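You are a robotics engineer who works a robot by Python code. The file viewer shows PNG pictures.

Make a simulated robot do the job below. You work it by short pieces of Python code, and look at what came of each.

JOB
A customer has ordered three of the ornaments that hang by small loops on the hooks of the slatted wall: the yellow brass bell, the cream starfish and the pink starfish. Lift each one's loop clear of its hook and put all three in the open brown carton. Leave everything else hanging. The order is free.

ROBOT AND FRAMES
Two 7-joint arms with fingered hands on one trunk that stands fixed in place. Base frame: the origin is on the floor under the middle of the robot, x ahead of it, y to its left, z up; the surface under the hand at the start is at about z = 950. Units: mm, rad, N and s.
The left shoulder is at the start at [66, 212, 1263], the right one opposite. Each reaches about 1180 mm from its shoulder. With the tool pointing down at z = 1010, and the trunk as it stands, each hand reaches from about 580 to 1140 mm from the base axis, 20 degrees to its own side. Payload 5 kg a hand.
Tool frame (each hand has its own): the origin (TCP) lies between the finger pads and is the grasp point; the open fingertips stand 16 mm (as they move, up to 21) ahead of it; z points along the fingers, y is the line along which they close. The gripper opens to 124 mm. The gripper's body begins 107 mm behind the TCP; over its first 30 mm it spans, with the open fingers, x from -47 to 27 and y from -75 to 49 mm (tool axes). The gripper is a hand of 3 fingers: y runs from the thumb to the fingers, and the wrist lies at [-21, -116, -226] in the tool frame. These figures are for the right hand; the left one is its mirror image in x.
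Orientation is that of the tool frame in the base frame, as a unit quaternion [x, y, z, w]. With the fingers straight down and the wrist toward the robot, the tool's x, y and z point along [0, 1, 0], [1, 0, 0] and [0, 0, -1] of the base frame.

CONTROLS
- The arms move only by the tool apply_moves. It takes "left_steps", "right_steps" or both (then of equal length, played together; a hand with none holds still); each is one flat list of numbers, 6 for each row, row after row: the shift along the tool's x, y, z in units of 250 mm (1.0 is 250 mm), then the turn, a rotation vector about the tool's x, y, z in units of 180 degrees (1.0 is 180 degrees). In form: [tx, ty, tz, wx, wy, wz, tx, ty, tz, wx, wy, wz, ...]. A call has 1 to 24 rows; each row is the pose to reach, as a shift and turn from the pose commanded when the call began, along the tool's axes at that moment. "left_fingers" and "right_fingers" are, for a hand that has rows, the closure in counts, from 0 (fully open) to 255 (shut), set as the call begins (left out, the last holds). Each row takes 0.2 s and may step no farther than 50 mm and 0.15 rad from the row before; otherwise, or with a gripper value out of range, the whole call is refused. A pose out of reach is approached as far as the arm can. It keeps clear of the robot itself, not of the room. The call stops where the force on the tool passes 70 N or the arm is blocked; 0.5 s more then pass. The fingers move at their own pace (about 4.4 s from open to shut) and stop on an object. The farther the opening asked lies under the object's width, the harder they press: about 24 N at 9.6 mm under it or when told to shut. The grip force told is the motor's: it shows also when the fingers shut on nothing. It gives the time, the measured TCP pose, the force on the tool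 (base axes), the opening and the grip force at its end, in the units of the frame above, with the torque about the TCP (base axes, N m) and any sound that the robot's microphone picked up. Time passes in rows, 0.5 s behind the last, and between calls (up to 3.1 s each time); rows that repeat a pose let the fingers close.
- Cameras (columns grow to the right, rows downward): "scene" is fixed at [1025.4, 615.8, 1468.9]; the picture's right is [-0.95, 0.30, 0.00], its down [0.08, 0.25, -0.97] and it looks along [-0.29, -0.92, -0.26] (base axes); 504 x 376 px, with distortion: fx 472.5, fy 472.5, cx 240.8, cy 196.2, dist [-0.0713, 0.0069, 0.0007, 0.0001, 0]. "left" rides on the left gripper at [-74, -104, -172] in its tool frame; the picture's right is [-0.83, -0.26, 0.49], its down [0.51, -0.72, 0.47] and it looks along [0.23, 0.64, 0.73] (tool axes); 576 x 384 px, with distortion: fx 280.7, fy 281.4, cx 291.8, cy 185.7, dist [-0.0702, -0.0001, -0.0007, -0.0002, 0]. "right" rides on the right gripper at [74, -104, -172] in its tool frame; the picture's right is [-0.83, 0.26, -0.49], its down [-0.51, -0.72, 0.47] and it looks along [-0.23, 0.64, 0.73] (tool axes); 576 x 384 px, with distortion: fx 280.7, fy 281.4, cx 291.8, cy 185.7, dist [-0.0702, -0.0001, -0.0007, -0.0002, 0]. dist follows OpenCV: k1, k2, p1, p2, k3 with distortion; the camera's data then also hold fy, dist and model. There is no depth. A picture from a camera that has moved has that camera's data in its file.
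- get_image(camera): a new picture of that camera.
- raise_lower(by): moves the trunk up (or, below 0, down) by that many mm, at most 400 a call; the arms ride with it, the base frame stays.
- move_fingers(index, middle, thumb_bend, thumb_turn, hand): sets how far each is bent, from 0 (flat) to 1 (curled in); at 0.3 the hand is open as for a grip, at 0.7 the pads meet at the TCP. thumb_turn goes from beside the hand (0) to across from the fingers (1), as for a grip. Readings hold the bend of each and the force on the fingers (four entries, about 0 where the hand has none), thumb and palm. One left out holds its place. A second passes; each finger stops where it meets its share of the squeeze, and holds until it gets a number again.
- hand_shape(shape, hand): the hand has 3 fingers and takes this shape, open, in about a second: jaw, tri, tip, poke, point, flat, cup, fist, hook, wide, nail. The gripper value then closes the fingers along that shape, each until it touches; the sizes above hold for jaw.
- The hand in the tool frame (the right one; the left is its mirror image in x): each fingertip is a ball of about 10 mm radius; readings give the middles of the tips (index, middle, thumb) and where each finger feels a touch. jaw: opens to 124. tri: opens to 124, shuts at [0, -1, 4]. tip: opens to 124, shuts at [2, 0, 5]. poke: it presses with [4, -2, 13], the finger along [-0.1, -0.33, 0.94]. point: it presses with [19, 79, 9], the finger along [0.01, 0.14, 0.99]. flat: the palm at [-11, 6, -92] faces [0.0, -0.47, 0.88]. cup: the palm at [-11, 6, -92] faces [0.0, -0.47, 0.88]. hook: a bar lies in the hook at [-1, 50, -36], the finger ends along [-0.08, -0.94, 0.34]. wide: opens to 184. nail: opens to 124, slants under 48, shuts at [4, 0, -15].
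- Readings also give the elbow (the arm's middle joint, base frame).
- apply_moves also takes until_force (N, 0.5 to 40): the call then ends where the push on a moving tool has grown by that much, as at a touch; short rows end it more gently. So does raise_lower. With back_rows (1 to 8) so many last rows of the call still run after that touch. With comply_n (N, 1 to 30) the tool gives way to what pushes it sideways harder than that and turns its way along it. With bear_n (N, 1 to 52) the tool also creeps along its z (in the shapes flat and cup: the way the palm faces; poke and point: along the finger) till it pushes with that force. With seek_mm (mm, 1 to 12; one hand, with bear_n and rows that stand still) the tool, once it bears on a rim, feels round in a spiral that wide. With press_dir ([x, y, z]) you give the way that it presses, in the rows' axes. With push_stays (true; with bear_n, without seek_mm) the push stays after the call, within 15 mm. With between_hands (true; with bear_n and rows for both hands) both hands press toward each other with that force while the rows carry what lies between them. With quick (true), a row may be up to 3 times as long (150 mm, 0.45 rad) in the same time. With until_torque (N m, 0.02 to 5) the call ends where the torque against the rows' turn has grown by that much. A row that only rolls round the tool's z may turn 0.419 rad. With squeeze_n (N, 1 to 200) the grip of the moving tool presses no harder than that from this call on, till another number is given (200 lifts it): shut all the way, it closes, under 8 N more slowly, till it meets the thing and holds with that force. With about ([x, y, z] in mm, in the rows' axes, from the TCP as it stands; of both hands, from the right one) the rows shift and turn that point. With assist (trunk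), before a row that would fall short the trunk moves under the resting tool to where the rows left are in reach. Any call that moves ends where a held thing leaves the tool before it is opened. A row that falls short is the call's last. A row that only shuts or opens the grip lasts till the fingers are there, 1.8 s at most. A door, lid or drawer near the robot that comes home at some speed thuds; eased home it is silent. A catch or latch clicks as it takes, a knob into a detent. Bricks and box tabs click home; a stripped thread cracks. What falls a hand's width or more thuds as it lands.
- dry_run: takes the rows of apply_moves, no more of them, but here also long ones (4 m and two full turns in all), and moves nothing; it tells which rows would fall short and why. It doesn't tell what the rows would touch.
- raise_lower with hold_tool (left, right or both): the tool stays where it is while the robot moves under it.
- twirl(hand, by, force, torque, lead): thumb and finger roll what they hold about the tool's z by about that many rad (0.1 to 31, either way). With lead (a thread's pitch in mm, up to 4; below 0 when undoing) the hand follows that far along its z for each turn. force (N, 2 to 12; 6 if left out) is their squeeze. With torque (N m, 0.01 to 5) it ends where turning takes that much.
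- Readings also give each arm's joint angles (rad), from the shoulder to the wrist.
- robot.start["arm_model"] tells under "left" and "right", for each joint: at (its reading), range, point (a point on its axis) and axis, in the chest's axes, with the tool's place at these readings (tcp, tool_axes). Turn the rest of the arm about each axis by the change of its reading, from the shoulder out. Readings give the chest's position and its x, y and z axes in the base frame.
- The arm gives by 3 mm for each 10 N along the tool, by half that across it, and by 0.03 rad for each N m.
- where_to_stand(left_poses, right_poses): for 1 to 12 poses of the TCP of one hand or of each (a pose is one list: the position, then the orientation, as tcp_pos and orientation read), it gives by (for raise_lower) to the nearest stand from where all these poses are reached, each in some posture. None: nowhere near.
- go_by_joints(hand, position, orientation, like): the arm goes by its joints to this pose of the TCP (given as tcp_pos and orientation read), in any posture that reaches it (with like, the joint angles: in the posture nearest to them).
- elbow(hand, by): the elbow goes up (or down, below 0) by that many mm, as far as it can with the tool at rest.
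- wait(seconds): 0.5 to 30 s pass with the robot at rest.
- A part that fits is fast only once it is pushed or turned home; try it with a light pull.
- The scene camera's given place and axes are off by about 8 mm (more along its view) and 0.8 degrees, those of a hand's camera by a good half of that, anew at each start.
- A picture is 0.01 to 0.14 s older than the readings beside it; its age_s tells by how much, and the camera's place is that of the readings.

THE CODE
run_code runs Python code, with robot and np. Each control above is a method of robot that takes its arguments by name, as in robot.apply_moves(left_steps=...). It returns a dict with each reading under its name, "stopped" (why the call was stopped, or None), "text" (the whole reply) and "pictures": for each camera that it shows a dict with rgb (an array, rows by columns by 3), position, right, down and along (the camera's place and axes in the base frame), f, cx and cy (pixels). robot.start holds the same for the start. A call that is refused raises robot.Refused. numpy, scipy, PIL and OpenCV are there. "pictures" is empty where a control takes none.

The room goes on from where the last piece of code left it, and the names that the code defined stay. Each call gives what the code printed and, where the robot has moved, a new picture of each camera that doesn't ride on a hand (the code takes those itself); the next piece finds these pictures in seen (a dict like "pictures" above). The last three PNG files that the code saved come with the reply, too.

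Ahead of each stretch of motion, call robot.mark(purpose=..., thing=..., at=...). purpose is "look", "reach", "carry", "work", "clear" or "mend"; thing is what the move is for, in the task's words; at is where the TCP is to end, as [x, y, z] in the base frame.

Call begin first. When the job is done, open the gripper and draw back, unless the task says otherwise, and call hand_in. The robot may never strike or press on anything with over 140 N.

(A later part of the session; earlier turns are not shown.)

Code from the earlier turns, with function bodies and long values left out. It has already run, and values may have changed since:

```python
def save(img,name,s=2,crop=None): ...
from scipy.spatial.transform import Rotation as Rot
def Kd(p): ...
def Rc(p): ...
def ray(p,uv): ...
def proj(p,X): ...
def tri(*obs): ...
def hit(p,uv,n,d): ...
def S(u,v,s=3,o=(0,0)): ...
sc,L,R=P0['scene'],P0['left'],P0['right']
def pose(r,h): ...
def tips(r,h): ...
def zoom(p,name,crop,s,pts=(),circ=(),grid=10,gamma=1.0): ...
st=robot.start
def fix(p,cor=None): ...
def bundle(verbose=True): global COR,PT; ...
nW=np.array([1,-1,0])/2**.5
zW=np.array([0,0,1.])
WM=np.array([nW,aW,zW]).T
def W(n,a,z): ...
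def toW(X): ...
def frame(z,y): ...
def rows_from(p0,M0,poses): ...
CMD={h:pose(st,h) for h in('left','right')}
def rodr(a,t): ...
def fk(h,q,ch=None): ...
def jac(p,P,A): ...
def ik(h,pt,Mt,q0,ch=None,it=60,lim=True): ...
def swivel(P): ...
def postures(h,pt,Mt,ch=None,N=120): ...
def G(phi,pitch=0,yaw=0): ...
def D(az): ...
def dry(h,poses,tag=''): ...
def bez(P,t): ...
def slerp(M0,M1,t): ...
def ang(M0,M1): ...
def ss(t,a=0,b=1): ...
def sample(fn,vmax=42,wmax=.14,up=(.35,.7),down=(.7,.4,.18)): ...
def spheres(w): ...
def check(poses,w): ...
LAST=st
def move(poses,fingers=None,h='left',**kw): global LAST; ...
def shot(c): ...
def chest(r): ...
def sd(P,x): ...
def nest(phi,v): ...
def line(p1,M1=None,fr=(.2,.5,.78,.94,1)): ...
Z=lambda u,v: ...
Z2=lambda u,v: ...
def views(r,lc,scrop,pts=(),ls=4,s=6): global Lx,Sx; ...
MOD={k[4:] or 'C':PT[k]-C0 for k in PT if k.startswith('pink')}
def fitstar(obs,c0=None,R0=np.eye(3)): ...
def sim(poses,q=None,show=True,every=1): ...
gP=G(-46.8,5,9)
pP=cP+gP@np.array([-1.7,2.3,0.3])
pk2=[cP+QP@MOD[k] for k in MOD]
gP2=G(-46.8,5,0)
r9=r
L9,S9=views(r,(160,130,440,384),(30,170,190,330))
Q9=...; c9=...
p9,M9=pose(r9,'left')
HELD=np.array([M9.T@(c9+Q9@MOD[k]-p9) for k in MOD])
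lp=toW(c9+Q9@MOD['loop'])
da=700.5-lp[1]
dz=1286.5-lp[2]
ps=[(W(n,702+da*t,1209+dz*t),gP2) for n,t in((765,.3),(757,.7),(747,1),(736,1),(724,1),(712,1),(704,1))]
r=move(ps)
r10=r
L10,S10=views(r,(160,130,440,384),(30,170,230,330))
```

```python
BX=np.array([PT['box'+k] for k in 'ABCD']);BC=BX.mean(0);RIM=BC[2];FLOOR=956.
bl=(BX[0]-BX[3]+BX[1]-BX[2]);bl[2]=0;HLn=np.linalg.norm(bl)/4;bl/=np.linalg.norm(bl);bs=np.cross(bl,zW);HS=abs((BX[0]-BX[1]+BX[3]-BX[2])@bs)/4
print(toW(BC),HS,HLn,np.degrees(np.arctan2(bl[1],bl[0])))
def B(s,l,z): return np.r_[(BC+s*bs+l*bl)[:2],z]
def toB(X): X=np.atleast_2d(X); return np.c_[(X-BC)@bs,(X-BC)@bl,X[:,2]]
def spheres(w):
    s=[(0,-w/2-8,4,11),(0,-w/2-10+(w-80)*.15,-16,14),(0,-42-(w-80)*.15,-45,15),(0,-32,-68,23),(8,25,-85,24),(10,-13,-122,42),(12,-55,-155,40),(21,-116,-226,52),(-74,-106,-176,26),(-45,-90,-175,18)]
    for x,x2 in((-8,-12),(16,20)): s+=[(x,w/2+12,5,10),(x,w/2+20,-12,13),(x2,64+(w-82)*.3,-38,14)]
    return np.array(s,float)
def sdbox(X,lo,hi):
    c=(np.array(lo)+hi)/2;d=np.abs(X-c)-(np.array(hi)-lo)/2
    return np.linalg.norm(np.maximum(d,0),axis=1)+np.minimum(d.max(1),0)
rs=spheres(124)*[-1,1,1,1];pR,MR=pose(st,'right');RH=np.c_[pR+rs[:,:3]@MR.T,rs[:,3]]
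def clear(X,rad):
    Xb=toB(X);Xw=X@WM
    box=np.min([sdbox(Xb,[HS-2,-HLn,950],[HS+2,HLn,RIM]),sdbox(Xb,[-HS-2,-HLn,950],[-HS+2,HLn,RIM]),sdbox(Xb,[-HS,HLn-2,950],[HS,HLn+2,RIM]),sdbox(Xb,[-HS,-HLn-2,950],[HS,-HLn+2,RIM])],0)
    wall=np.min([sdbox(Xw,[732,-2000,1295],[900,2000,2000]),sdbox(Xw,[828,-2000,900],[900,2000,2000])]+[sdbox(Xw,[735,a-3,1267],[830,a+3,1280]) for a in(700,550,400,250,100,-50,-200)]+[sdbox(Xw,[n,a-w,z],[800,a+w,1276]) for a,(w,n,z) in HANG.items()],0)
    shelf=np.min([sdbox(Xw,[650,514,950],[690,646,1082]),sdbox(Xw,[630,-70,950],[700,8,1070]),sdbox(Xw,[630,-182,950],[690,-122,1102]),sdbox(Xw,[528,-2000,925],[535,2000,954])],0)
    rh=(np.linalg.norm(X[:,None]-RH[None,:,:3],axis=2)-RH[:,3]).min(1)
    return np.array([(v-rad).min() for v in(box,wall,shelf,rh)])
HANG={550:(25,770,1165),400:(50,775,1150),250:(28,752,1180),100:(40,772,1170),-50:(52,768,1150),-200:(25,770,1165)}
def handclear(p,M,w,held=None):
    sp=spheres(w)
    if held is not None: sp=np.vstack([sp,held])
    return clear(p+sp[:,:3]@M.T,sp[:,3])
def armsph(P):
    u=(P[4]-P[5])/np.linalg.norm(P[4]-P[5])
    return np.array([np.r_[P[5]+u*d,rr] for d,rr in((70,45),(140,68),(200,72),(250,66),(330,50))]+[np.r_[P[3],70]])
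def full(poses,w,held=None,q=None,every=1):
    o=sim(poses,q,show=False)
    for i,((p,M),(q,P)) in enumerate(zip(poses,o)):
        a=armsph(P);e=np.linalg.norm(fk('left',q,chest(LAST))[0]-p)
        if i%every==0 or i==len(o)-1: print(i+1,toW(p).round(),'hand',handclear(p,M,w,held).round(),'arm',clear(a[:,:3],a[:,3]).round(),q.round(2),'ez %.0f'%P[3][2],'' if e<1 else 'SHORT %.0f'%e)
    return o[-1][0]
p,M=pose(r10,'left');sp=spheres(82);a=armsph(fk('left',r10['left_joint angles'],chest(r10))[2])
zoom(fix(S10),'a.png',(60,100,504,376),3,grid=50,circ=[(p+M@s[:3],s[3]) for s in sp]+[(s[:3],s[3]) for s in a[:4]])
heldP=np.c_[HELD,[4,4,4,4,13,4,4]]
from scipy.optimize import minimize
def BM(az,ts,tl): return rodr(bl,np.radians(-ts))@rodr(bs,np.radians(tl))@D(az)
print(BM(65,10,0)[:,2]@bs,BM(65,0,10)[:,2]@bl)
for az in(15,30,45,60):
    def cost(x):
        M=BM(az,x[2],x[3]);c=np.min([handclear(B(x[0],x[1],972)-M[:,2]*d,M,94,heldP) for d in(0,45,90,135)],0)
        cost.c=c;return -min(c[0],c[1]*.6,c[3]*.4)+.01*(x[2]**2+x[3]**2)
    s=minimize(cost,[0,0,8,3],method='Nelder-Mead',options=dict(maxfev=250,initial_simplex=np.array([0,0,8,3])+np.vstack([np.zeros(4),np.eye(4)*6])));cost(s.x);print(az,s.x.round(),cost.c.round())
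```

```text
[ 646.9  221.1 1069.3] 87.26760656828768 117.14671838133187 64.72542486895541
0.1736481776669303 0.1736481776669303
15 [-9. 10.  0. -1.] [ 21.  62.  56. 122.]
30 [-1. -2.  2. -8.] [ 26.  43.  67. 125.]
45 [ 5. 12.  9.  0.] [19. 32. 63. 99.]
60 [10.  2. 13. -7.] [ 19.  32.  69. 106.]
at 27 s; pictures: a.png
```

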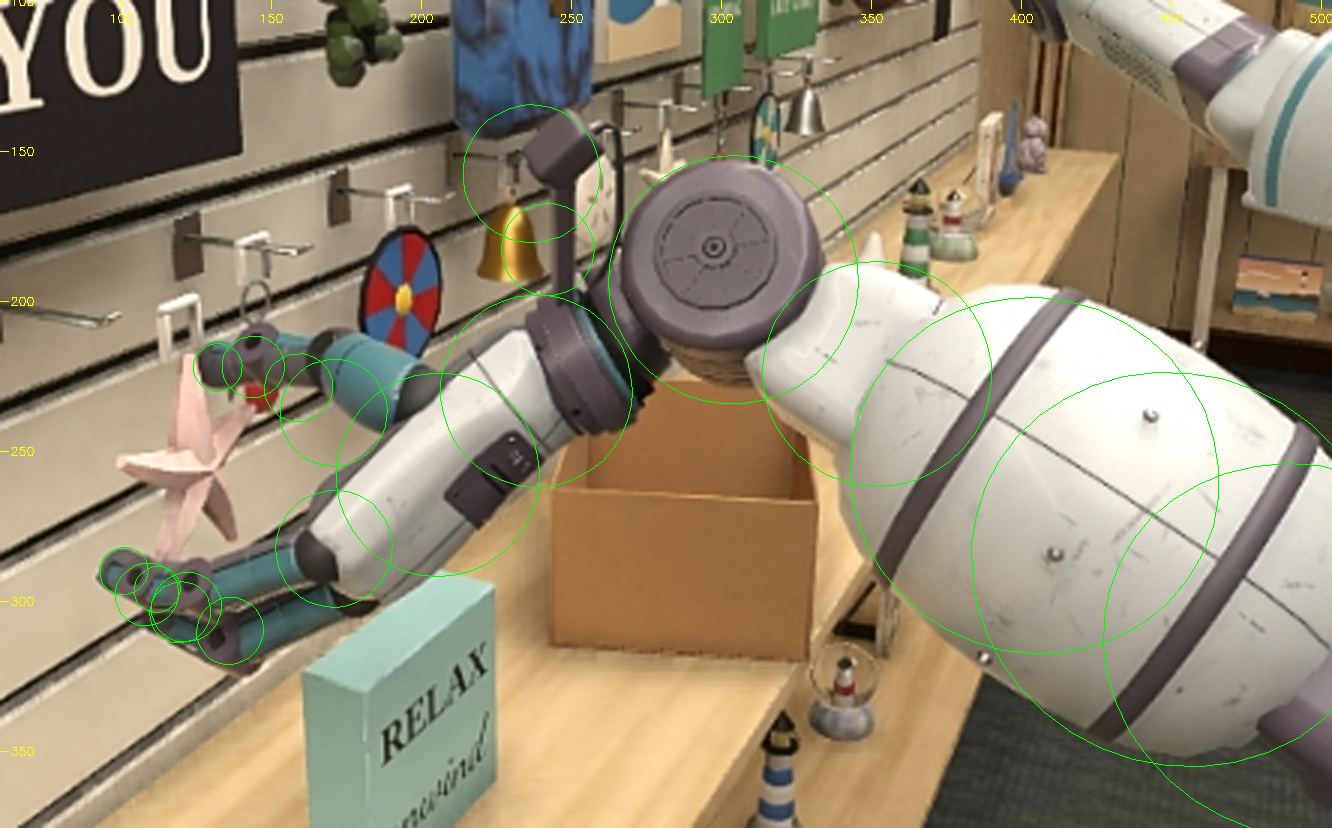

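```python
for az in(0,10,20):
  for l in(15,25,35):
    best=max(((np.min([handclear(B(s,l,972)-BM(az,ts,tl)[:,2]*d,BM(az,ts,tl),94,heldP) for d in(0,45,90,135)],0)[0].round(1),s,ts,tl) for s in range(-20,6,4) for ts in(0,4) for tl in(0,4)))
    print(az,l,best)
Mb=BM(10,3,4);pb=B(-7,22,972);ptop=pb-Mb[:,2]*135
p0,M0=CMD['left']
path2=sample(lambda t:(bez([p0,W(645,690,1235),W(622,420,1230),ptop-Mb[:,2]*90,ptop],t),slerp(M0,Mb,ss(t,0.02,.92))),vmax=42,wmax=.13)
q=full(path2,82,heldP)
q=full([(pb-Mb[:,2]*d,Mb) for d in(110,80,50,20,0)],94,heldP,q)
dry('left',path2+[(pb,Mb)])
```

```text
0 15 (np.float64(13.0), -8, 0, 4)
0 25 (np.float64(13.0), -8, 0, 4)
0 35 (np.float64(13.0), -8, 0, 4)
10 15 (np.float64(17.1), -8, 0, 4)
10 25 (np.float64(17.1), -8, 0, 4)
10 35 (np.float64(13.6), -4, 4, 4)
20 15 (np.float64(23.2), -8, 0, 0)
20 25 (np.float64(16.8), 0, 4, 4)
20 35 (np.float64(6.8), 4, 4, 4)
1 [ 692.  695. 1215.] hand [322.  27.  88. 556.] arm [335. 277. 263. 599.] [ 1.67  0.45 -0.96  1.56 -2.52  1.14 -0.27] ez 1134 
2 [ 677.  672. 1220.] hand [303.  39.  89. 541.] arm [338. 290. 281. 589.] [ 1.68  0.48 -0.98  1.63 -2.49  1.19 -0.31] ez 1141 
3 [ 665.  640. 1223.] hand [277.  45.  86. 519.] arm [337. 299. 296. 572.] [ 1.71  0.5  -1.01  1.69 -2.46  1.26 -0.38] ez 1153 
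4 [ 657.  611. 1224.] hand [254.  48.  87. 497.] arm [333. 302. 307. 554.] [ 1.75  0.5  -1.04  1.74 -2.42  1.31 -0.45] ez 1167 
5 [ 652.  582. 1224.] hand [232.  50.  91. 475.] arm [329. 302. 315. 534.] [ 1.78  0.5  -1.08  1.77 -2.39  1.37 -0.52] ez 1181 
6 [ 647.  554. 1223.] hand [213.  51.  93. 451.] arm [324. 299. 321. 513.] [ 1.82  0.49 -1.11  1.8  -2.36  1.42 -0.6 ] ez 1196 
7 [ 643.  526. 1222.] hand [195.  52.  96. 426.] arm [318. 294. 325. 491.] [ 1.86  0.47 -1.14  1.81 -2.33  1.47 -0.67] ez 1211 
8 [ 640.  499. 1220.] hand [178.  54.  98. 400.] arm [312. 288. 328. 467.] [ 1.9   0.44 -1.18  1.83 -2.3   1.53 -0.74] ez 1227 
9 [ 637.  472. 1217.] hand [162.  58.  99. 368.] arm [305. 280. 328. 442.] [ 1.94  0.41 -1.21  1.83 -2.27  1.58 -0.81] ez 1242 
10 [ 635.  445. 1214.] hand [148.  58. 101. 330.] arm [297. 271. 328. 415.] [ 1.97  0.37 -1.24  1.84 -2.24  1.62 -0.87] ez 1258 
11 [ 633.  418. 1210.] hand [136.  69. 108. 293.] arm [289. 261. 329. 386.] [ 2.01  0.33 -1.27  1.83 -2.22  1.67 -0.94] ez 1273 
12 [ 631.  391. 1206.] hand [126.  64. 119. 255.] arm [280. 250. 330. 357.] [ 2.04  0.28 -1.31  1.83 -2.19  1.71 -1.01] ez 1288 
13 [ 630.  364. 1200.] hand [119.  72. 133. 219.] arm [272. 239. 333. 326.] [ 2.07  0.23 -1.34  1.82 -2.17  1.75 -1.07] ez 1302 
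14 [ 629.  337. 1194.] hand [113.  75. 150. 184.] arm [263. 227. 334. 294.] [ 2.1   0.18 -1.37  1.8  -2.15  1.79 -1.13] ez 1315 
15 [ 628.  310. 1185.] hand [101.  75. 169. 153.] arm [255. 214. 334. 262.] [ 2.13  0.12 -1.41  1.78 -2.13  1.82 -1.2 ] ez 1326 
16 [ 628.  280. 1173.] hand [ 90.  69. 189. 126.] arm [246. 202. 335. 229.] [ 2.15  0.05 -1.44  1.76 -2.11  1.85 -1.26] ez 1335 
17 [ 628.  248. 1152.] hand [ 73.  67. 173. 115.] arm [232. 189. 334. 196.] [ 2.16 -0.02 -1.49  1.73 -2.1   1.87 -1.31] ez 1338 
18 [ 629.  232. 1130.] hand [ 50.  64. 148. 118.] arm [213. 185. 307. 188.] [ 2.14 -0.06 -1.52  1.73 -2.12  1.87 -1.3 ] ez 1329 
19 [ 629.  228. 1114.] hand [ 37.  67. 139. 124.] arm [201. 184. 294. 191.] [ 2.13 -0.06 -1.53  1.73 -2.13  1.86 -1.28] ez 1321 
20 [ 630.  228. 1106.] hand [ 32.  69. 137. 128.] arm [194. 184. 289. 194.] [ 2.12 -0.06 -1.54  1.73 -2.14  1.86 -1.28] ez 1317 
1 [ 630.  230. 1082.] hand [ 17.  79. 124. 145.] arm [173. 183. 272. 207.] [ 2.09 -0.06 -1.57  1.74 -2.16  1.84 -1.26] ez 1303 
2 [ 631.  233. 1052.] hand [ 15.  94.  99. 168.] arm [148. 184. 254. 224.] [ 2.06 -0.06 -1.61  1.74 -2.2   1.82 -1.25] ez 1287 
3 [ 632.  235. 1022.] hand [ 16. 102.  77. 191.] arm [124. 188. 232. 243.] [ 2.03 -0.06 -1.64  1.74 -2.23  1.79 -1.23] ez 1271 
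4 [632. 238. 992.] hand [ 18. 112.  60. 216.] arm [ 99. 195. 207. 263.] [ 2.   -0.06 -1.68  1.73 -2.26  1.77 -1.22] ez 1256 
5 [633. 239. 972.] hand [ 16. 121.  51. 234.] arm [ 84. 200. 190. 276.] [ 1.98 -0.06 -1.7   1.72 -2.28  1.75 -1.21] ez 1245 
 every row is in reach
at 27 s; pictures: scene
```

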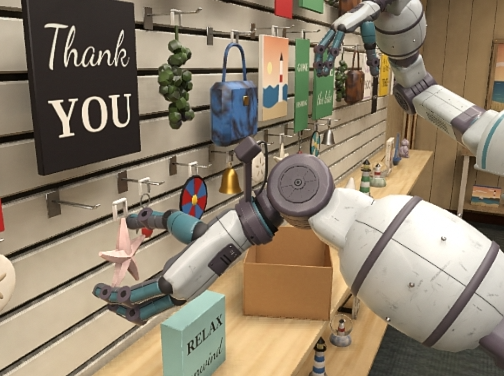

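```python
Mb=BM(12,2,4);pb=B(-5,27,972);ptop=pb-Mb[:,2]*135
path2=sample(lambda t:(bez([p0,W(645,690,1235),W(622,420,1230),ptop-Mb[:,2]*90,ptop],t),slerp(M0,Mb,ss(t,0.02,.92))),vmax=42,wmax=.13)
r=move(path2)
r11=r;L11,S11=views(r,(0,0,576,384),(200,130,400,330),list(BX)+[np.r_[b[:2],FLOOR] for b in BX],ls=2.5,s=5)
```

```text
stopped: None | tcp W [ 632.8  235.7 1106.9] err [0.9 1.3 0.3] rot err 0.004
time_s: 31.1
left_tcp_pos: [614.1, -280.8, 1106.9]
left_orientation: [0.627, 0.778, 0.038, 0.008]
left_ft_force: [0.6, 0.4, -0.1]
left_wrist_torque: [-0.03, -0.01, 0.0]
left_gripper_width: 82.0
left_grasp_force: 8.2
left_shape: jaw
left_bend: [0.41, 0.43, 0.45, 1.0]
left_finger forces: [5.2, 0.9, 0.0, 0.0, 6.6, 0.0]
left_fingertips: [[-9.1, 54.3, 4.8], [15.8, 52.1, 5.5], [0.2, -48.4, 4.0]]
left_touch: [[-5.2, 49.8, -1.2], [12.4, 45.8, -0.1], [1.1, -40.7, -0.2]]
left_joint angles: [2.236, -0.07, -1.635, 1.709, -2.007, 1.77, -1.211]
left_elbow: [530.8, 143.9, 1365.7]
left joints allow a turn about the tool's z of: [1.571, -4.887]
trunk travel left (down, up): [-456.0, 108.0]
chest position: [48.4, -0.1, 1269.3]
chest axes: [[0.9043, 0.0, -0.427], [0.0001, 1.0, 0.0], [0.427, 0.0, 0.9043]]
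at 31 s; pictures: scene, a.png, b.png
```

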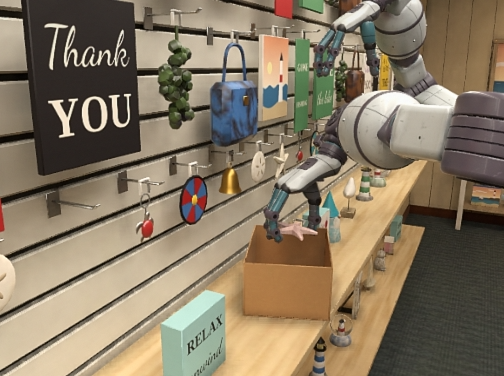

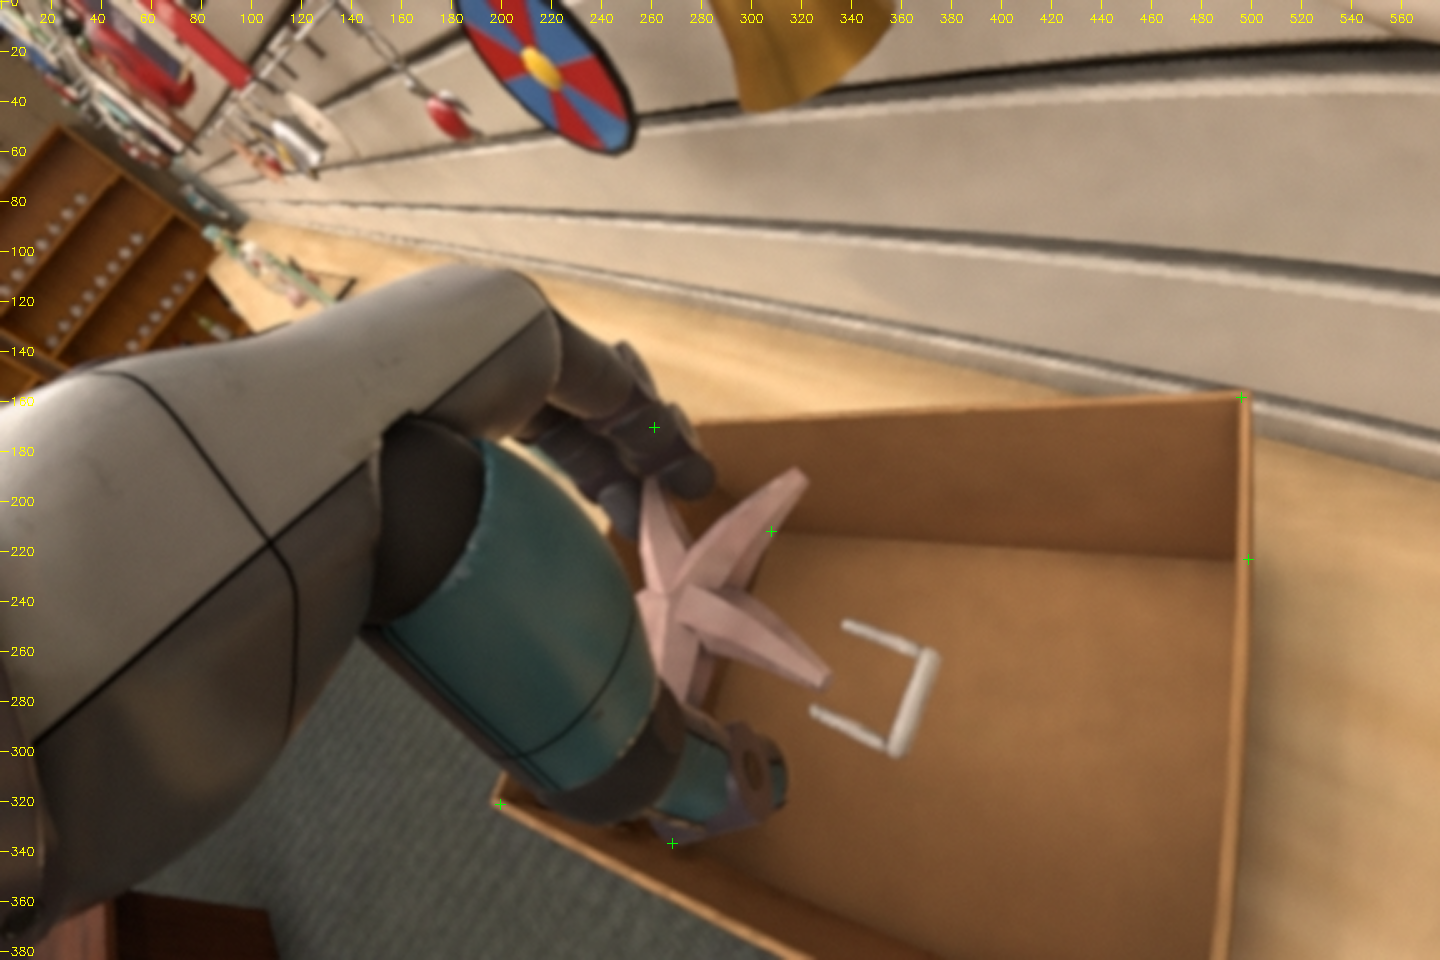

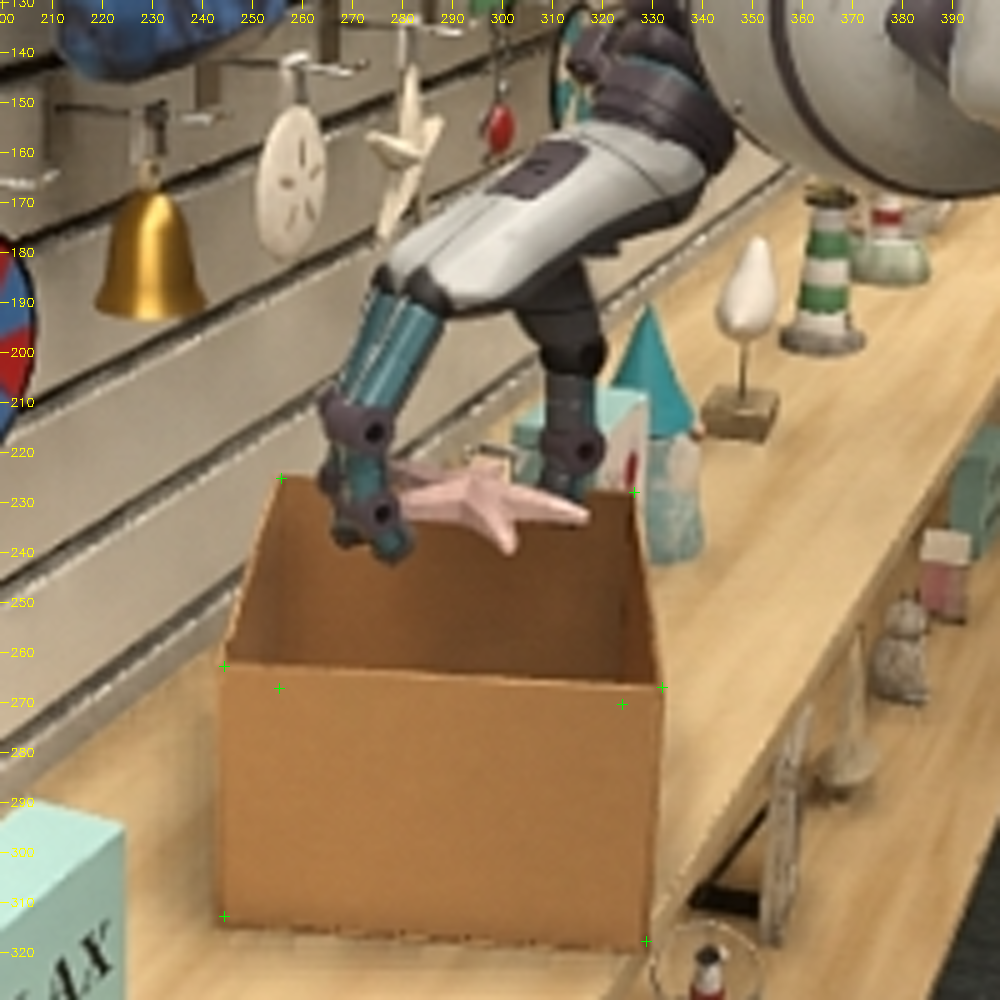

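```python
Mb2=BM(12,0,2);pb2=B(-7,26,972)
ps=[(ptop+(pb2+[0,0,14]-ptop)*t,slerp(Mb,Mb2,t)) for t in(.08,.25,.47,.68,.85,.96,1)]
full(ps,82,heldP,every=2)
r=move(ps)
assert not r['stopped'] and np.linalg.norm(r['left_ft_force'])<2.5
r=move([(pb2+[0,0,z],Mb2) for z in(10,6,3,1,-1)],until_force=2)
r12=r;L12,S12=views(r,(0,0,576,384),(200,130,400,330),list(BX),ls=2.5,s=5)
```

```text
1 [ 632.  235. 1097.] hand [ 31.  72. 142. 132.] arm [202. 177. 289. 192.] [ 2.23 -0.07 -1.65  1.71 -2.02  1.76 -1.21] ez 1359 
3 [ 632.  238. 1050.] hand [ 22.  84. 103. 166.] arm [163. 175. 262. 218.] [ 2.17 -0.06 -1.69  1.72 -2.06  1.72 -1.18] ez 1332 
5 [ 632.  242. 1004.] hand [ 21. 103.  68. 202.] arm [125. 180. 235. 247.] [ 2.12 -0.06 -1.74  1.71 -2.1   1.68 -1.16] ez 1306 
7 [632. 243. 986.] hand [ 20. 109.  58. 217.] arm [110. 184. 220. 259.] [ 2.1  -0.06 -1.76  1.71 -2.11  1.67 -1.16] ez 1295 
stopped: None | tcp W [630.  242.8 988. ] err [-1.5 -0.4  2. ] rot err 0.002
time_s: 33.0
left_tcp_pos: [617.2, -273.8, 988.0]
left_orientation: [0.629, 0.777, 0.017, -0.003]
left_ft_force: [0.1, -0.5, -0.2]
left_wrist_torque: [0.03, 0.0, 0.0]
left_gripper_width: 82.0
left_grasp_force: 7.9
left_shape: jaw
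left_bend: [0.41, 0.43, 0.45, 1.0]
left_finger forces: [5.3, 0.9, 0.1, 0.0, 6.6, 0.0]
left_fingertips: [[-9.1, 54.3, 4.8], [15.8, 52.1, 5.5], [0.2, -48.4, 4.0]]
left_touch: [[-6.1, 50.8, -1.3], [12.0, 45.5, 0.6], [0.5, -40.9, -1.7]]
left_joint angles: [1.997, -0.047, -1.665, 1.712, -2.21, 1.763, -1.211]
left_elbow: [540.6, 154.9, 1250.7]
left joints allow a turn about the tool's z of: [1.571, -5.061]
trunk travel left (down, up): [-456.0, 108.0]
chest position: [48.9, 0.9, 1271.1]
chest axes: [[0.905, 0.0, -0.4254], [0.0, 1.0, 0.0], [0.4254, 0.0, 0.905]]
stopped: None | tcp W [631.9 244.  972.2] err [0.3 0.8 1.2] rot err 0.007
time_s: 34.3
left_tcp_pos: [619.3, -274.3, 972.2]
left_orientation: [0.629, 0.777, 0.02, -0.003]
left_ft_force: [0.2, 0.1, -0.7]
left_wrist_torque: [-0.03, -0.01, 0.02]
left_gripper_width: 82.0
left_grasp_force: 8.0
left_shape: jaw
left_bend: [0.41, 0.43, 0.45, 1.0]
left_finger forces: [5.2, 1.1, 0.0, 0.0, 6.6, 0.0]
left_fingertips: [[-9.1, 54.3, 4.8], [15.8, 52.1, 5.5], [0.2, -48.4, 4.0]]
left_touch: [[-5.0, 49.7, -2.1], [11.8, 46.0, -0.3], [0.9, -41.1, -0.6]]
left_joint angles: [1.981, -0.049, -1.686, 1.702, -2.225, 1.747, -1.206]
left_elbow: [539.1, 151.6, 1246.6]
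left joints allow a turn about the tool's z of: [1.571, -5.061]
trunk travel left (down, up): [-456.0, 108.0]
chest position: [48.9, 0.9, 1271.0]
chest axes: [[0.905, 0.0, -0.4254], [0.0, 1.0, 0.0], [0.4254, 0.0, 0.905]]
at 34 s; pictures: scene, a.png, b.png
```

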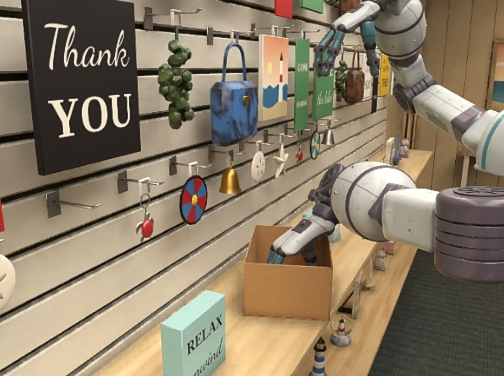

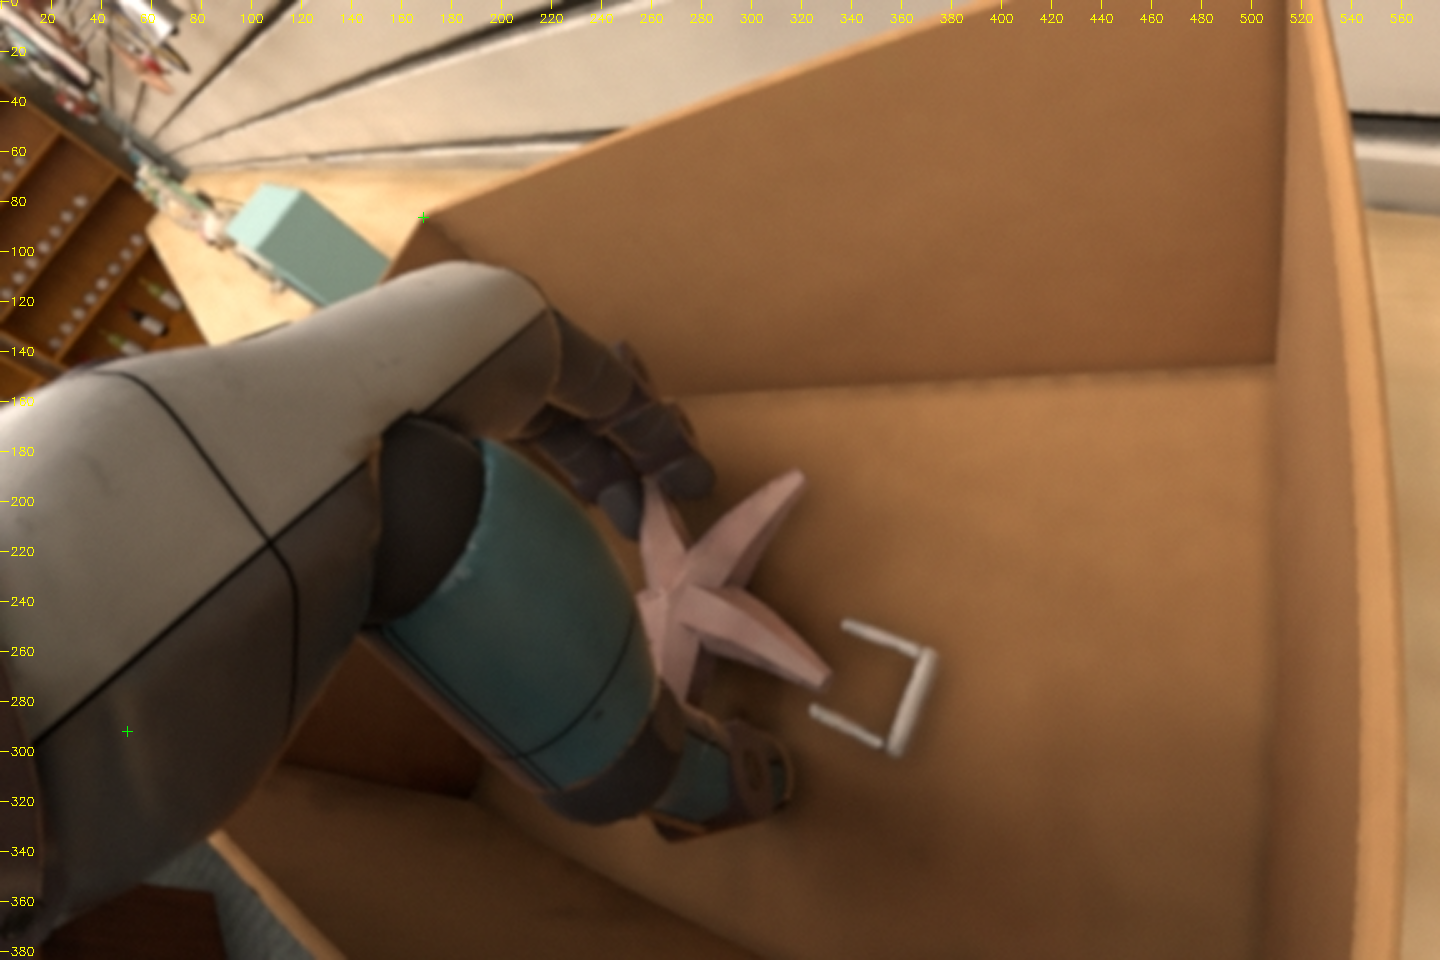

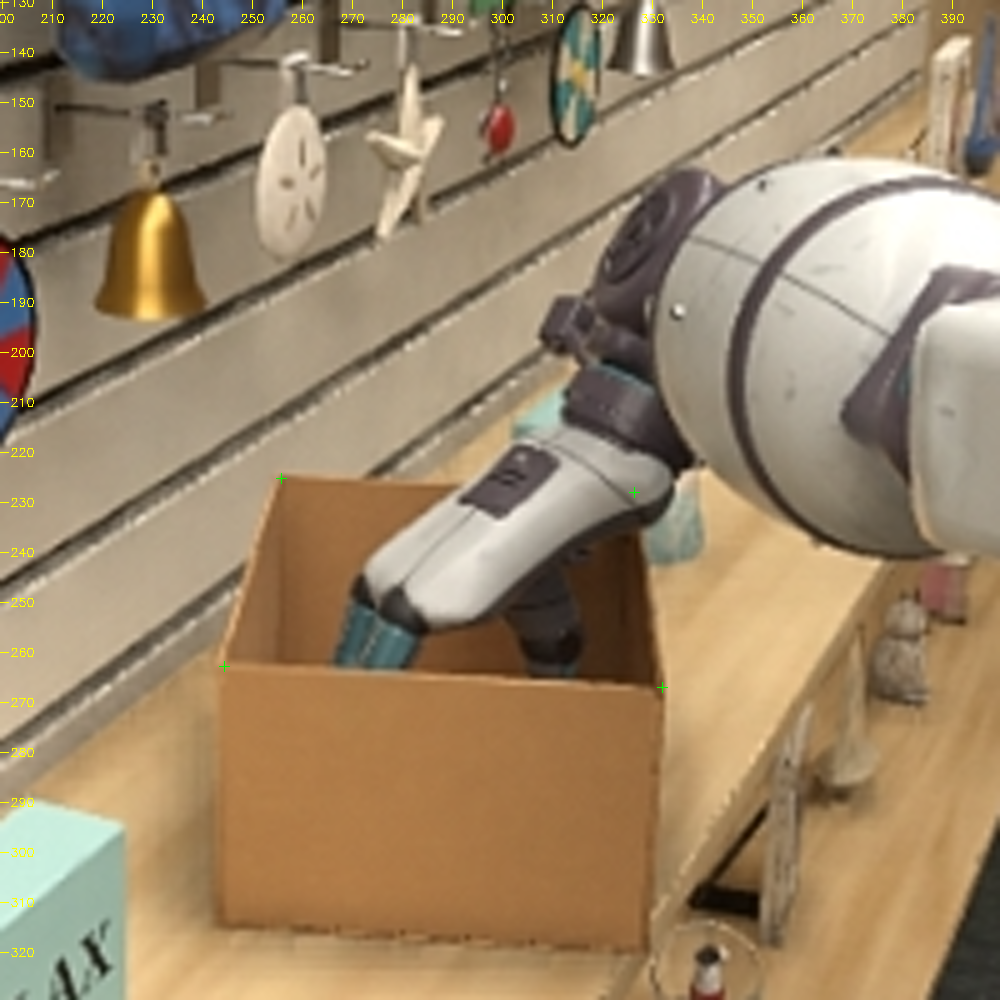

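```python
WR=np.array([21,-116,-226.]);WR/=np.linalg.norm(WR)
def swtw(M0,M1,ts,tt):
    a,b=M0@WR,M1@WR;ax=np.cross(a,b);th=np.arctan2(np.linalg.norm(ax),a@b);ax/=np.linalg.norm(ax)
    tw=Rot.from_matrix((rodr(ax,th)@M0).T@M1).as_rotvec()@WR
    return rodr(ax,th*ts)@M0@rodr(WR,tw*tt)
cC,QC=fitstar([(sc,k,uv) for k,uv in dict(L=(273.3,156.8),R=(287.5,153.6),T=(281.8,143),BL=(276.3,176.8),BR=(283.3,173.8),C=(284,161.3),loop=(281.5,133.7)).items()]+[(R,'L',(302.5,236.5)),(R,'BL',(289.3,252.3))],W(780,-49,1198))
gC=G(-119.5,2,0);pC=cC+gC@np.array([-1.5,1,-.5]);preC=pC-nW*75
p0,M0=CMD['left'];pu=p0+[0,0,125]
up=[(p0+(pu-p0)*t,M0) for t in(0,0,0,0,0,.06,.22,.46,.74,1)]
q=full(up,96,every=3)
path3=sample(lambda t:(bez([pu,pu+[0,0,110],W(635,170,1195),W(640,-50,1197),preC],t),swtw(M0,gC,np.sin(min(t/.8,1)*np.pi/2),min(t/.85,1))),vmax=42,wmax=.145,up=(.6,),down=(.6,.25))
q=full(path3,124,q=q)
q=full([(pC,gC),(pC+[0,0,12],gC),(preC+[0,0,12],gC)],100,q=q)
dry('left',[up[-1]]+path3[1::2]+[(pC,gC),(preC+[0,0,12],gC)])
```

```text
centre [ 782.2  -48.  1198.1] rot deg (n,a,z) [-0.6 -0.5 -0.2] rms 0.73
1 [632. 243. 971.] hand [ 17. 111.  56. 230.] arm [ 84. 189. 193. 275.] [ 1.98 -0.05 -1.68  1.7  -2.22  1.74 -1.21] ez 1243 
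4 [632. 243. 971.] hand [ 17. 111.  56. 230.] arm [ 84. 189. 193. 275.] [ 1.98 -0.05 -1.68  1.7  -2.22  1.74 -1.21] ez 1243 
7 [632. 243. 998.] hand [ 17. 105.  66. 207.] arm [106. 183. 216. 257.] [ 2.01 -0.05 -1.65  1.71 -2.2   1.77 -1.22] ez 1258 
10 [ 632.  243. 1096.] hand [ 29.  71. 141. 137.] arm [187. 174. 295. 205.] [ 2.11 -0.04 -1.54  1.7  -2.09  1.84 -1.28] ez 1311 
1 [ 632.  243. 1106.] hand [ 29.  71. 148. 140.] arm [193. 182. 305. 210.] [ 2.1  -0.03 -1.52  1.73 -2.1   1.84 -1.21] ez 1308 
2 [ 632.  242. 1120.] hand [ 41.  75. 164. 136.] arm [201. 195. 309. 219.] [ 2.09  0.   -1.48  1.77 -2.12  1.83 -1.09] ez 1302 
3 [ 632.  239. 1132.] hand [ 49.  82. 167. 130.] arm [207. 207. 313. 229.] [ 2.06  0.02 -1.44  1.81 -2.14  1.83 -0.98] ez 1293 
4 [ 632.  235. 1143.] hand [ 55.  89. 166. 129.] arm [211. 219. 315. 238.] [ 2.04  0.04 -1.4   1.84 -2.16  1.82 -0.86] ez 1282 
5 [ 632.  229. 1153.] hand [ 61.  92. 167. 132.] arm [212. 229. 316. 247.] [ 2.01  0.06 -1.36  1.87 -2.18  1.82 -0.75] ez 1269 
6 [ 632.  222. 1161.] hand [ 67.  93. 168. 139.] arm [212. 239. 314. 255.] [ 1.97  0.06 -1.33  1.9  -2.2   1.81 -0.63] ez 1254 
7 [ 633.  213. 1168.] hand [ 70.  95. 170. 147.] arm [208. 248. 310. 261.] [ 1.94  0.07 -1.29  1.93 -2.23  1.8  -0.51] ez 1237 
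8 [ 634.  203. 1174.] hand [ 74.  97. 172. 156.] arm [203. 255. 303. 266.] [ 1.9   0.06 -1.26  1.96 -2.25  1.79 -0.4 ] ez 1219 
9 [ 634.  192. 1179.] hand [ 81.  99. 175. 165.] arm [196. 262. 295. 270.] [ 1.86  0.05 -1.23  1.98 -2.28  1.77 -0.28] ez 1200 
10 [ 635.  179. 1183.] hand [ 76. 100. 178. 174.] arm [188. 267. 284. 273.] [ 1.81  0.04 -1.2   2.   -2.31  1.76 -0.17] ez 1180 
11 [ 636.  164. 1187.] hand [ 67.  93. 179. 182.] arm [178. 272. 272. 273.] [ 1.77  0.02 -1.18  2.02 -2.34  1.75 -0.06] ez 1160 
12 [ 637.  148. 1189.] hand [ 58.  88. 175. 188.] arm [168. 275. 260. 273.] [ 1.72 -0.01 -1.16  2.03 -2.37  1.74  0.05] ez 1139 
13 [ 639.  132. 1191.] hand [ 49.  83. 150. 182.] arm [157. 277. 247. 271.] [ 1.67 -0.04 -1.14  2.04 -2.41  1.72  0.16] ez 1118 
14 [ 641.  114. 1193.] hand [ 43.  81. 124. 173.] arm [148. 278. 232. 268.] [ 1.62 -0.07 -1.12  2.04 -2.45  1.71  0.27] ez 1097 
15 [ 643.   95. 1194.] hand [ 37.  80.  98. 165.] arm [137. 278. 218. 264.] [ 1.57 -0.11 -1.11  2.04 -2.49  1.7   0.37] ez 1077 
16 [ 646.   76. 1195.] hand [ 31.  76.  73. 159.] arm [128. 277. 204. 260.] [ 1.52 -0.16 -1.1   2.04 -2.53  1.68  0.48] ez 1058 
17 [ 649.   57. 1196.] hand [ 35.  71.  49. 155.] arm [122. 276. 192. 254.] [ 1.47 -0.2  -1.1   2.03 -2.57  1.67  0.58] ez 1041 
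18 [ 653.   38. 1196.] hand [ 43.  67.  34. 153.] arm [120. 274. 181. 245.] [ 1.43 -0.25 -1.09  2.01 -2.62  1.66  0.68] ez 1025 
19 [ 657.   20. 1196.] hand [ 61.  63.  32. 154.] arm [122. 271. 172. 233.] [ 1.38 -0.3  -1.09  1.99 -2.66  1.64  0.78] ez 1011 
20 [ 663.    3. 1196.] hand [ 85.  59.  33. 147.] arm [124. 267. 164. 221.] [ 1.33 -0.35 -1.08  1.97 -2.71  1.63  0.87] ez 1000 
21 [ 669.  -13. 1197.] hand [111.  55.  36. 135.] arm [127. 262. 159. 209.] [ 1.28 -0.4  -1.08  1.94 -2.75  1.61  0.97] ez 991 
22 [ 679.  -30. 1197.] hand [138.  49.  36. 120.] arm [121. 251. 159. 195.] [ 1.36 -0.4  -1.12  1.9  -2.72  1.55  1.15] ez 1015 
23 [ 697.  -46. 1196.] hand [155.  37.  25. 103.] arm [114. 233. 163. 178.] [ 1.45 -0.4  -1.17  1.84 -2.68  1.48  1.23] ez 1047 SHORT 1
24 [ 707.  -47. 1196.] hand [155.  31.  25.  98.] arm [111. 224. 165. 173.] [ 1.48 -0.4  -1.17  1.81 -2.66  1.45  1.25] ez 1057 
1 [ 782.  -47. 1196.] hand [162. -24.  59.  85.] arm [101. 156. 176. 141.] [ 1.67 -0.4  -1.23  1.59 -2.53  1.24  1.3 ] ez 1131 SHORT 6
2 [ 782.  -47. 1208.] hand [170. -24.  67.  75.] arm [112. 156. 187. 129.] [ 1.72 -0.4  -1.24  1.58 -2.49  1.23  1.32] ez 1150 SHORT 2
3 [ 707.  -47. 1208.] hand [164.  26.  47.  89.] arm [121. 219. 198. 161.] [ 1.69 -0.34 -1.26  1.81 -2.52  1.35  1.43] ez 1136 
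 every row is in reach
at 34 s; pictures: scene
```

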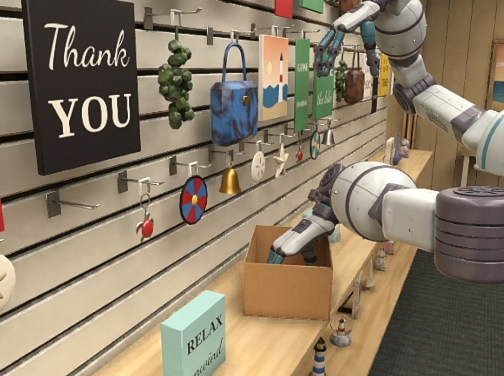

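```python
robot.mark(purpose='clear',thing='pink starfish',at=pu.round().tolist())
r=move(up[1:],fingers=56)
r13=r;L13,S13=views(r,(0,0,576,384),(200,130,400,330),list(BX),ls=2.5,s=5)
gC=G(-119.5,0,-4);pC=cC-nW*1+gC@np.array([-1.5,1,0]);preC=pC-nW*72
path3=sample(lambda t:(bez([pu,pu+[0,0,120],W(635,170,1215),W(640,-50,1215),preC],t),swtw(M0,gC,np.sin(min(t/.85,1)*np.pi/2),min(t/.85,1))),vmax=42,wmax=.145,up=(.6,),down=(.6,.25))
q=full(path3,124,every=2)
q=full([(pC,gC),(pC+[0,0,12],gC),(preC+[0,0,12],gC)],100,q=q);print(len(path3))
```

```text
stopped: None | tcp W [ 631.1  242.2 1096.6] err [-0.5 -1.   0.6] rot err 0.005
time_s: 37.6
left_tcp_pos: [617.5, -275.0, 1096.6]
left_orientation: [0.628, 0.778, 0.019, -0.004]
left_ft_force: [0.2, -0.3, 0.6]
left_wrist_torque: [-0.02, -0.01, -0.01]
left_gripper_width: 97.9
left_grasp_force: 0.0
left_shape: jaw
left_bend: [0.39, 0.39, 0.38, 0.99]
left_finger forces: [0.0, 0.0, 0.1, 0.0, 0.0, 0.0]
left_fingertips: [[-8.4, 57.2, 5.6], [15.9, 58.2, 4.6], [1.4, -59.3, 4.7]]
left_joint angles: [2.152, -0.045, -1.587, 1.703, -2.051, 1.796, -1.253]
left_elbow: [538.2, 151.6, 1332.9]
left joints allow a turn about the tool's z of: [1.571, -5.061]
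trunk travel left (down, up): [-456.0, 108.0]
chest position: [47.9, -0.1, 1273.1]
chest axes: [[0.9063, 0.0, -0.4226], [0.0, 1.0, -0.0001], [0.4226, 0.0001, 0.9063]]
1 [ 632.  243. 1107.] hand [ 30.  70. 149. 140.] arm [202. 183. 309. 209.] [ 2.14 -0.02 -1.56  1.73 -2.06  1.79 -1.19] ez 1330 
3 [ 632.  238. 1138.] hand [ 53.  82. 168. 127.] arm [219. 209. 323. 228.] [ 2.11  0.04 -1.48  1.81 -2.09  1.78 -0.95] ez 1318 
5 [ 632.  228. 1162.] hand [ 68.  89. 171. 131.] arm [227. 232. 328. 248.] [ 2.06  0.07 -1.39  1.88 -2.12  1.76 -0.7 ] ez 1295 
7 [ 633.  210. 1180.] hand [ 80.  92. 178. 148.] arm [227. 251. 328. 262.] [ 1.99  0.09 -1.32  1.93 -2.16  1.73 -0.46] ez 1264 
9 [ 634.  186. 1193.] hand [ 92.  95. 186. 167.] arm [215. 264. 315. 270.] [ 1.91  0.08 -1.25  1.98 -2.21  1.7  -0.22] ez 1228 
11 [ 637.  156. 1202.] hand [ 75.  88. 190. 183.] arm [195. 273. 292. 272.] [ 1.82  0.04 -1.2   2.02 -2.27  1.67  0.01] ez 1186 
13 [ 640.  121. 1207.] hand [ 60.  82. 140. 163.] arm [172. 277. 263. 268.] [ 1.72 -0.02 -1.15  2.04 -2.34  1.64  0.25] ez 1143 
15 [ 645.   82. 1210.] hand [ 46.  73.  89. 146.] arm [147. 276. 229. 259.] [ 1.62 -0.1  -1.12  2.04 -2.42  1.61  0.47] ez 1100 
17 [ 653.   42. 1210.] hand [ 53.  64.  49. 140.] arm [126. 273. 200. 248.] [ 1.52 -0.19 -1.11  2.02 -2.51  1.58  0.68] ez 1060 
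19 [ 663.    4. 1208.] hand [ 88.  55.  44. 144.] arm [120. 266. 176. 228.] [ 1.41 -0.29 -1.1   1.98 -2.6   1.54  0.88] ez 1026 
21 [ 680.  -31. 1204.] hand [139.  43.  41. 128.] arm [121. 252. 159. 203.] [ 1.32 -0.39 -1.09  1.91 -2.69  1.5   1.06] ez 1005 
23 [ 709.  -47. 1196.] hand [146.  29.  25. 112.] arm [108. 226. 154. 188.] [ 1.38 -0.4  -1.13  1.82 -2.67  1.42  1.1 ] ez 1026 
1 [ 781.  -47. 1196.] hand [153. -24.  57.  96.] arm [ 89. 161. 168. 154.] [ 1.56 -0.4  -1.18  1.61 -2.55  1.23  1.15] ez 1093 SHORT 3
2 [ 781.  -47. 1208.] hand [162. -24.  65.  86.] arm [ 96. 159. 177. 143.] [ 1.6  -0.4  -1.18  1.61 -2.53  1.23  1.17] ez 1109 
3 [ 709.  -47. 1208.] hand [155.  24.  47. 103.] arm [109. 222. 180. 177.] [ 1.57 -0.34 -1.2   1.82 -2.56  1.34  1.26] ez 1090 
23
at 38 s; pictures: scene, a.png, b.png
```

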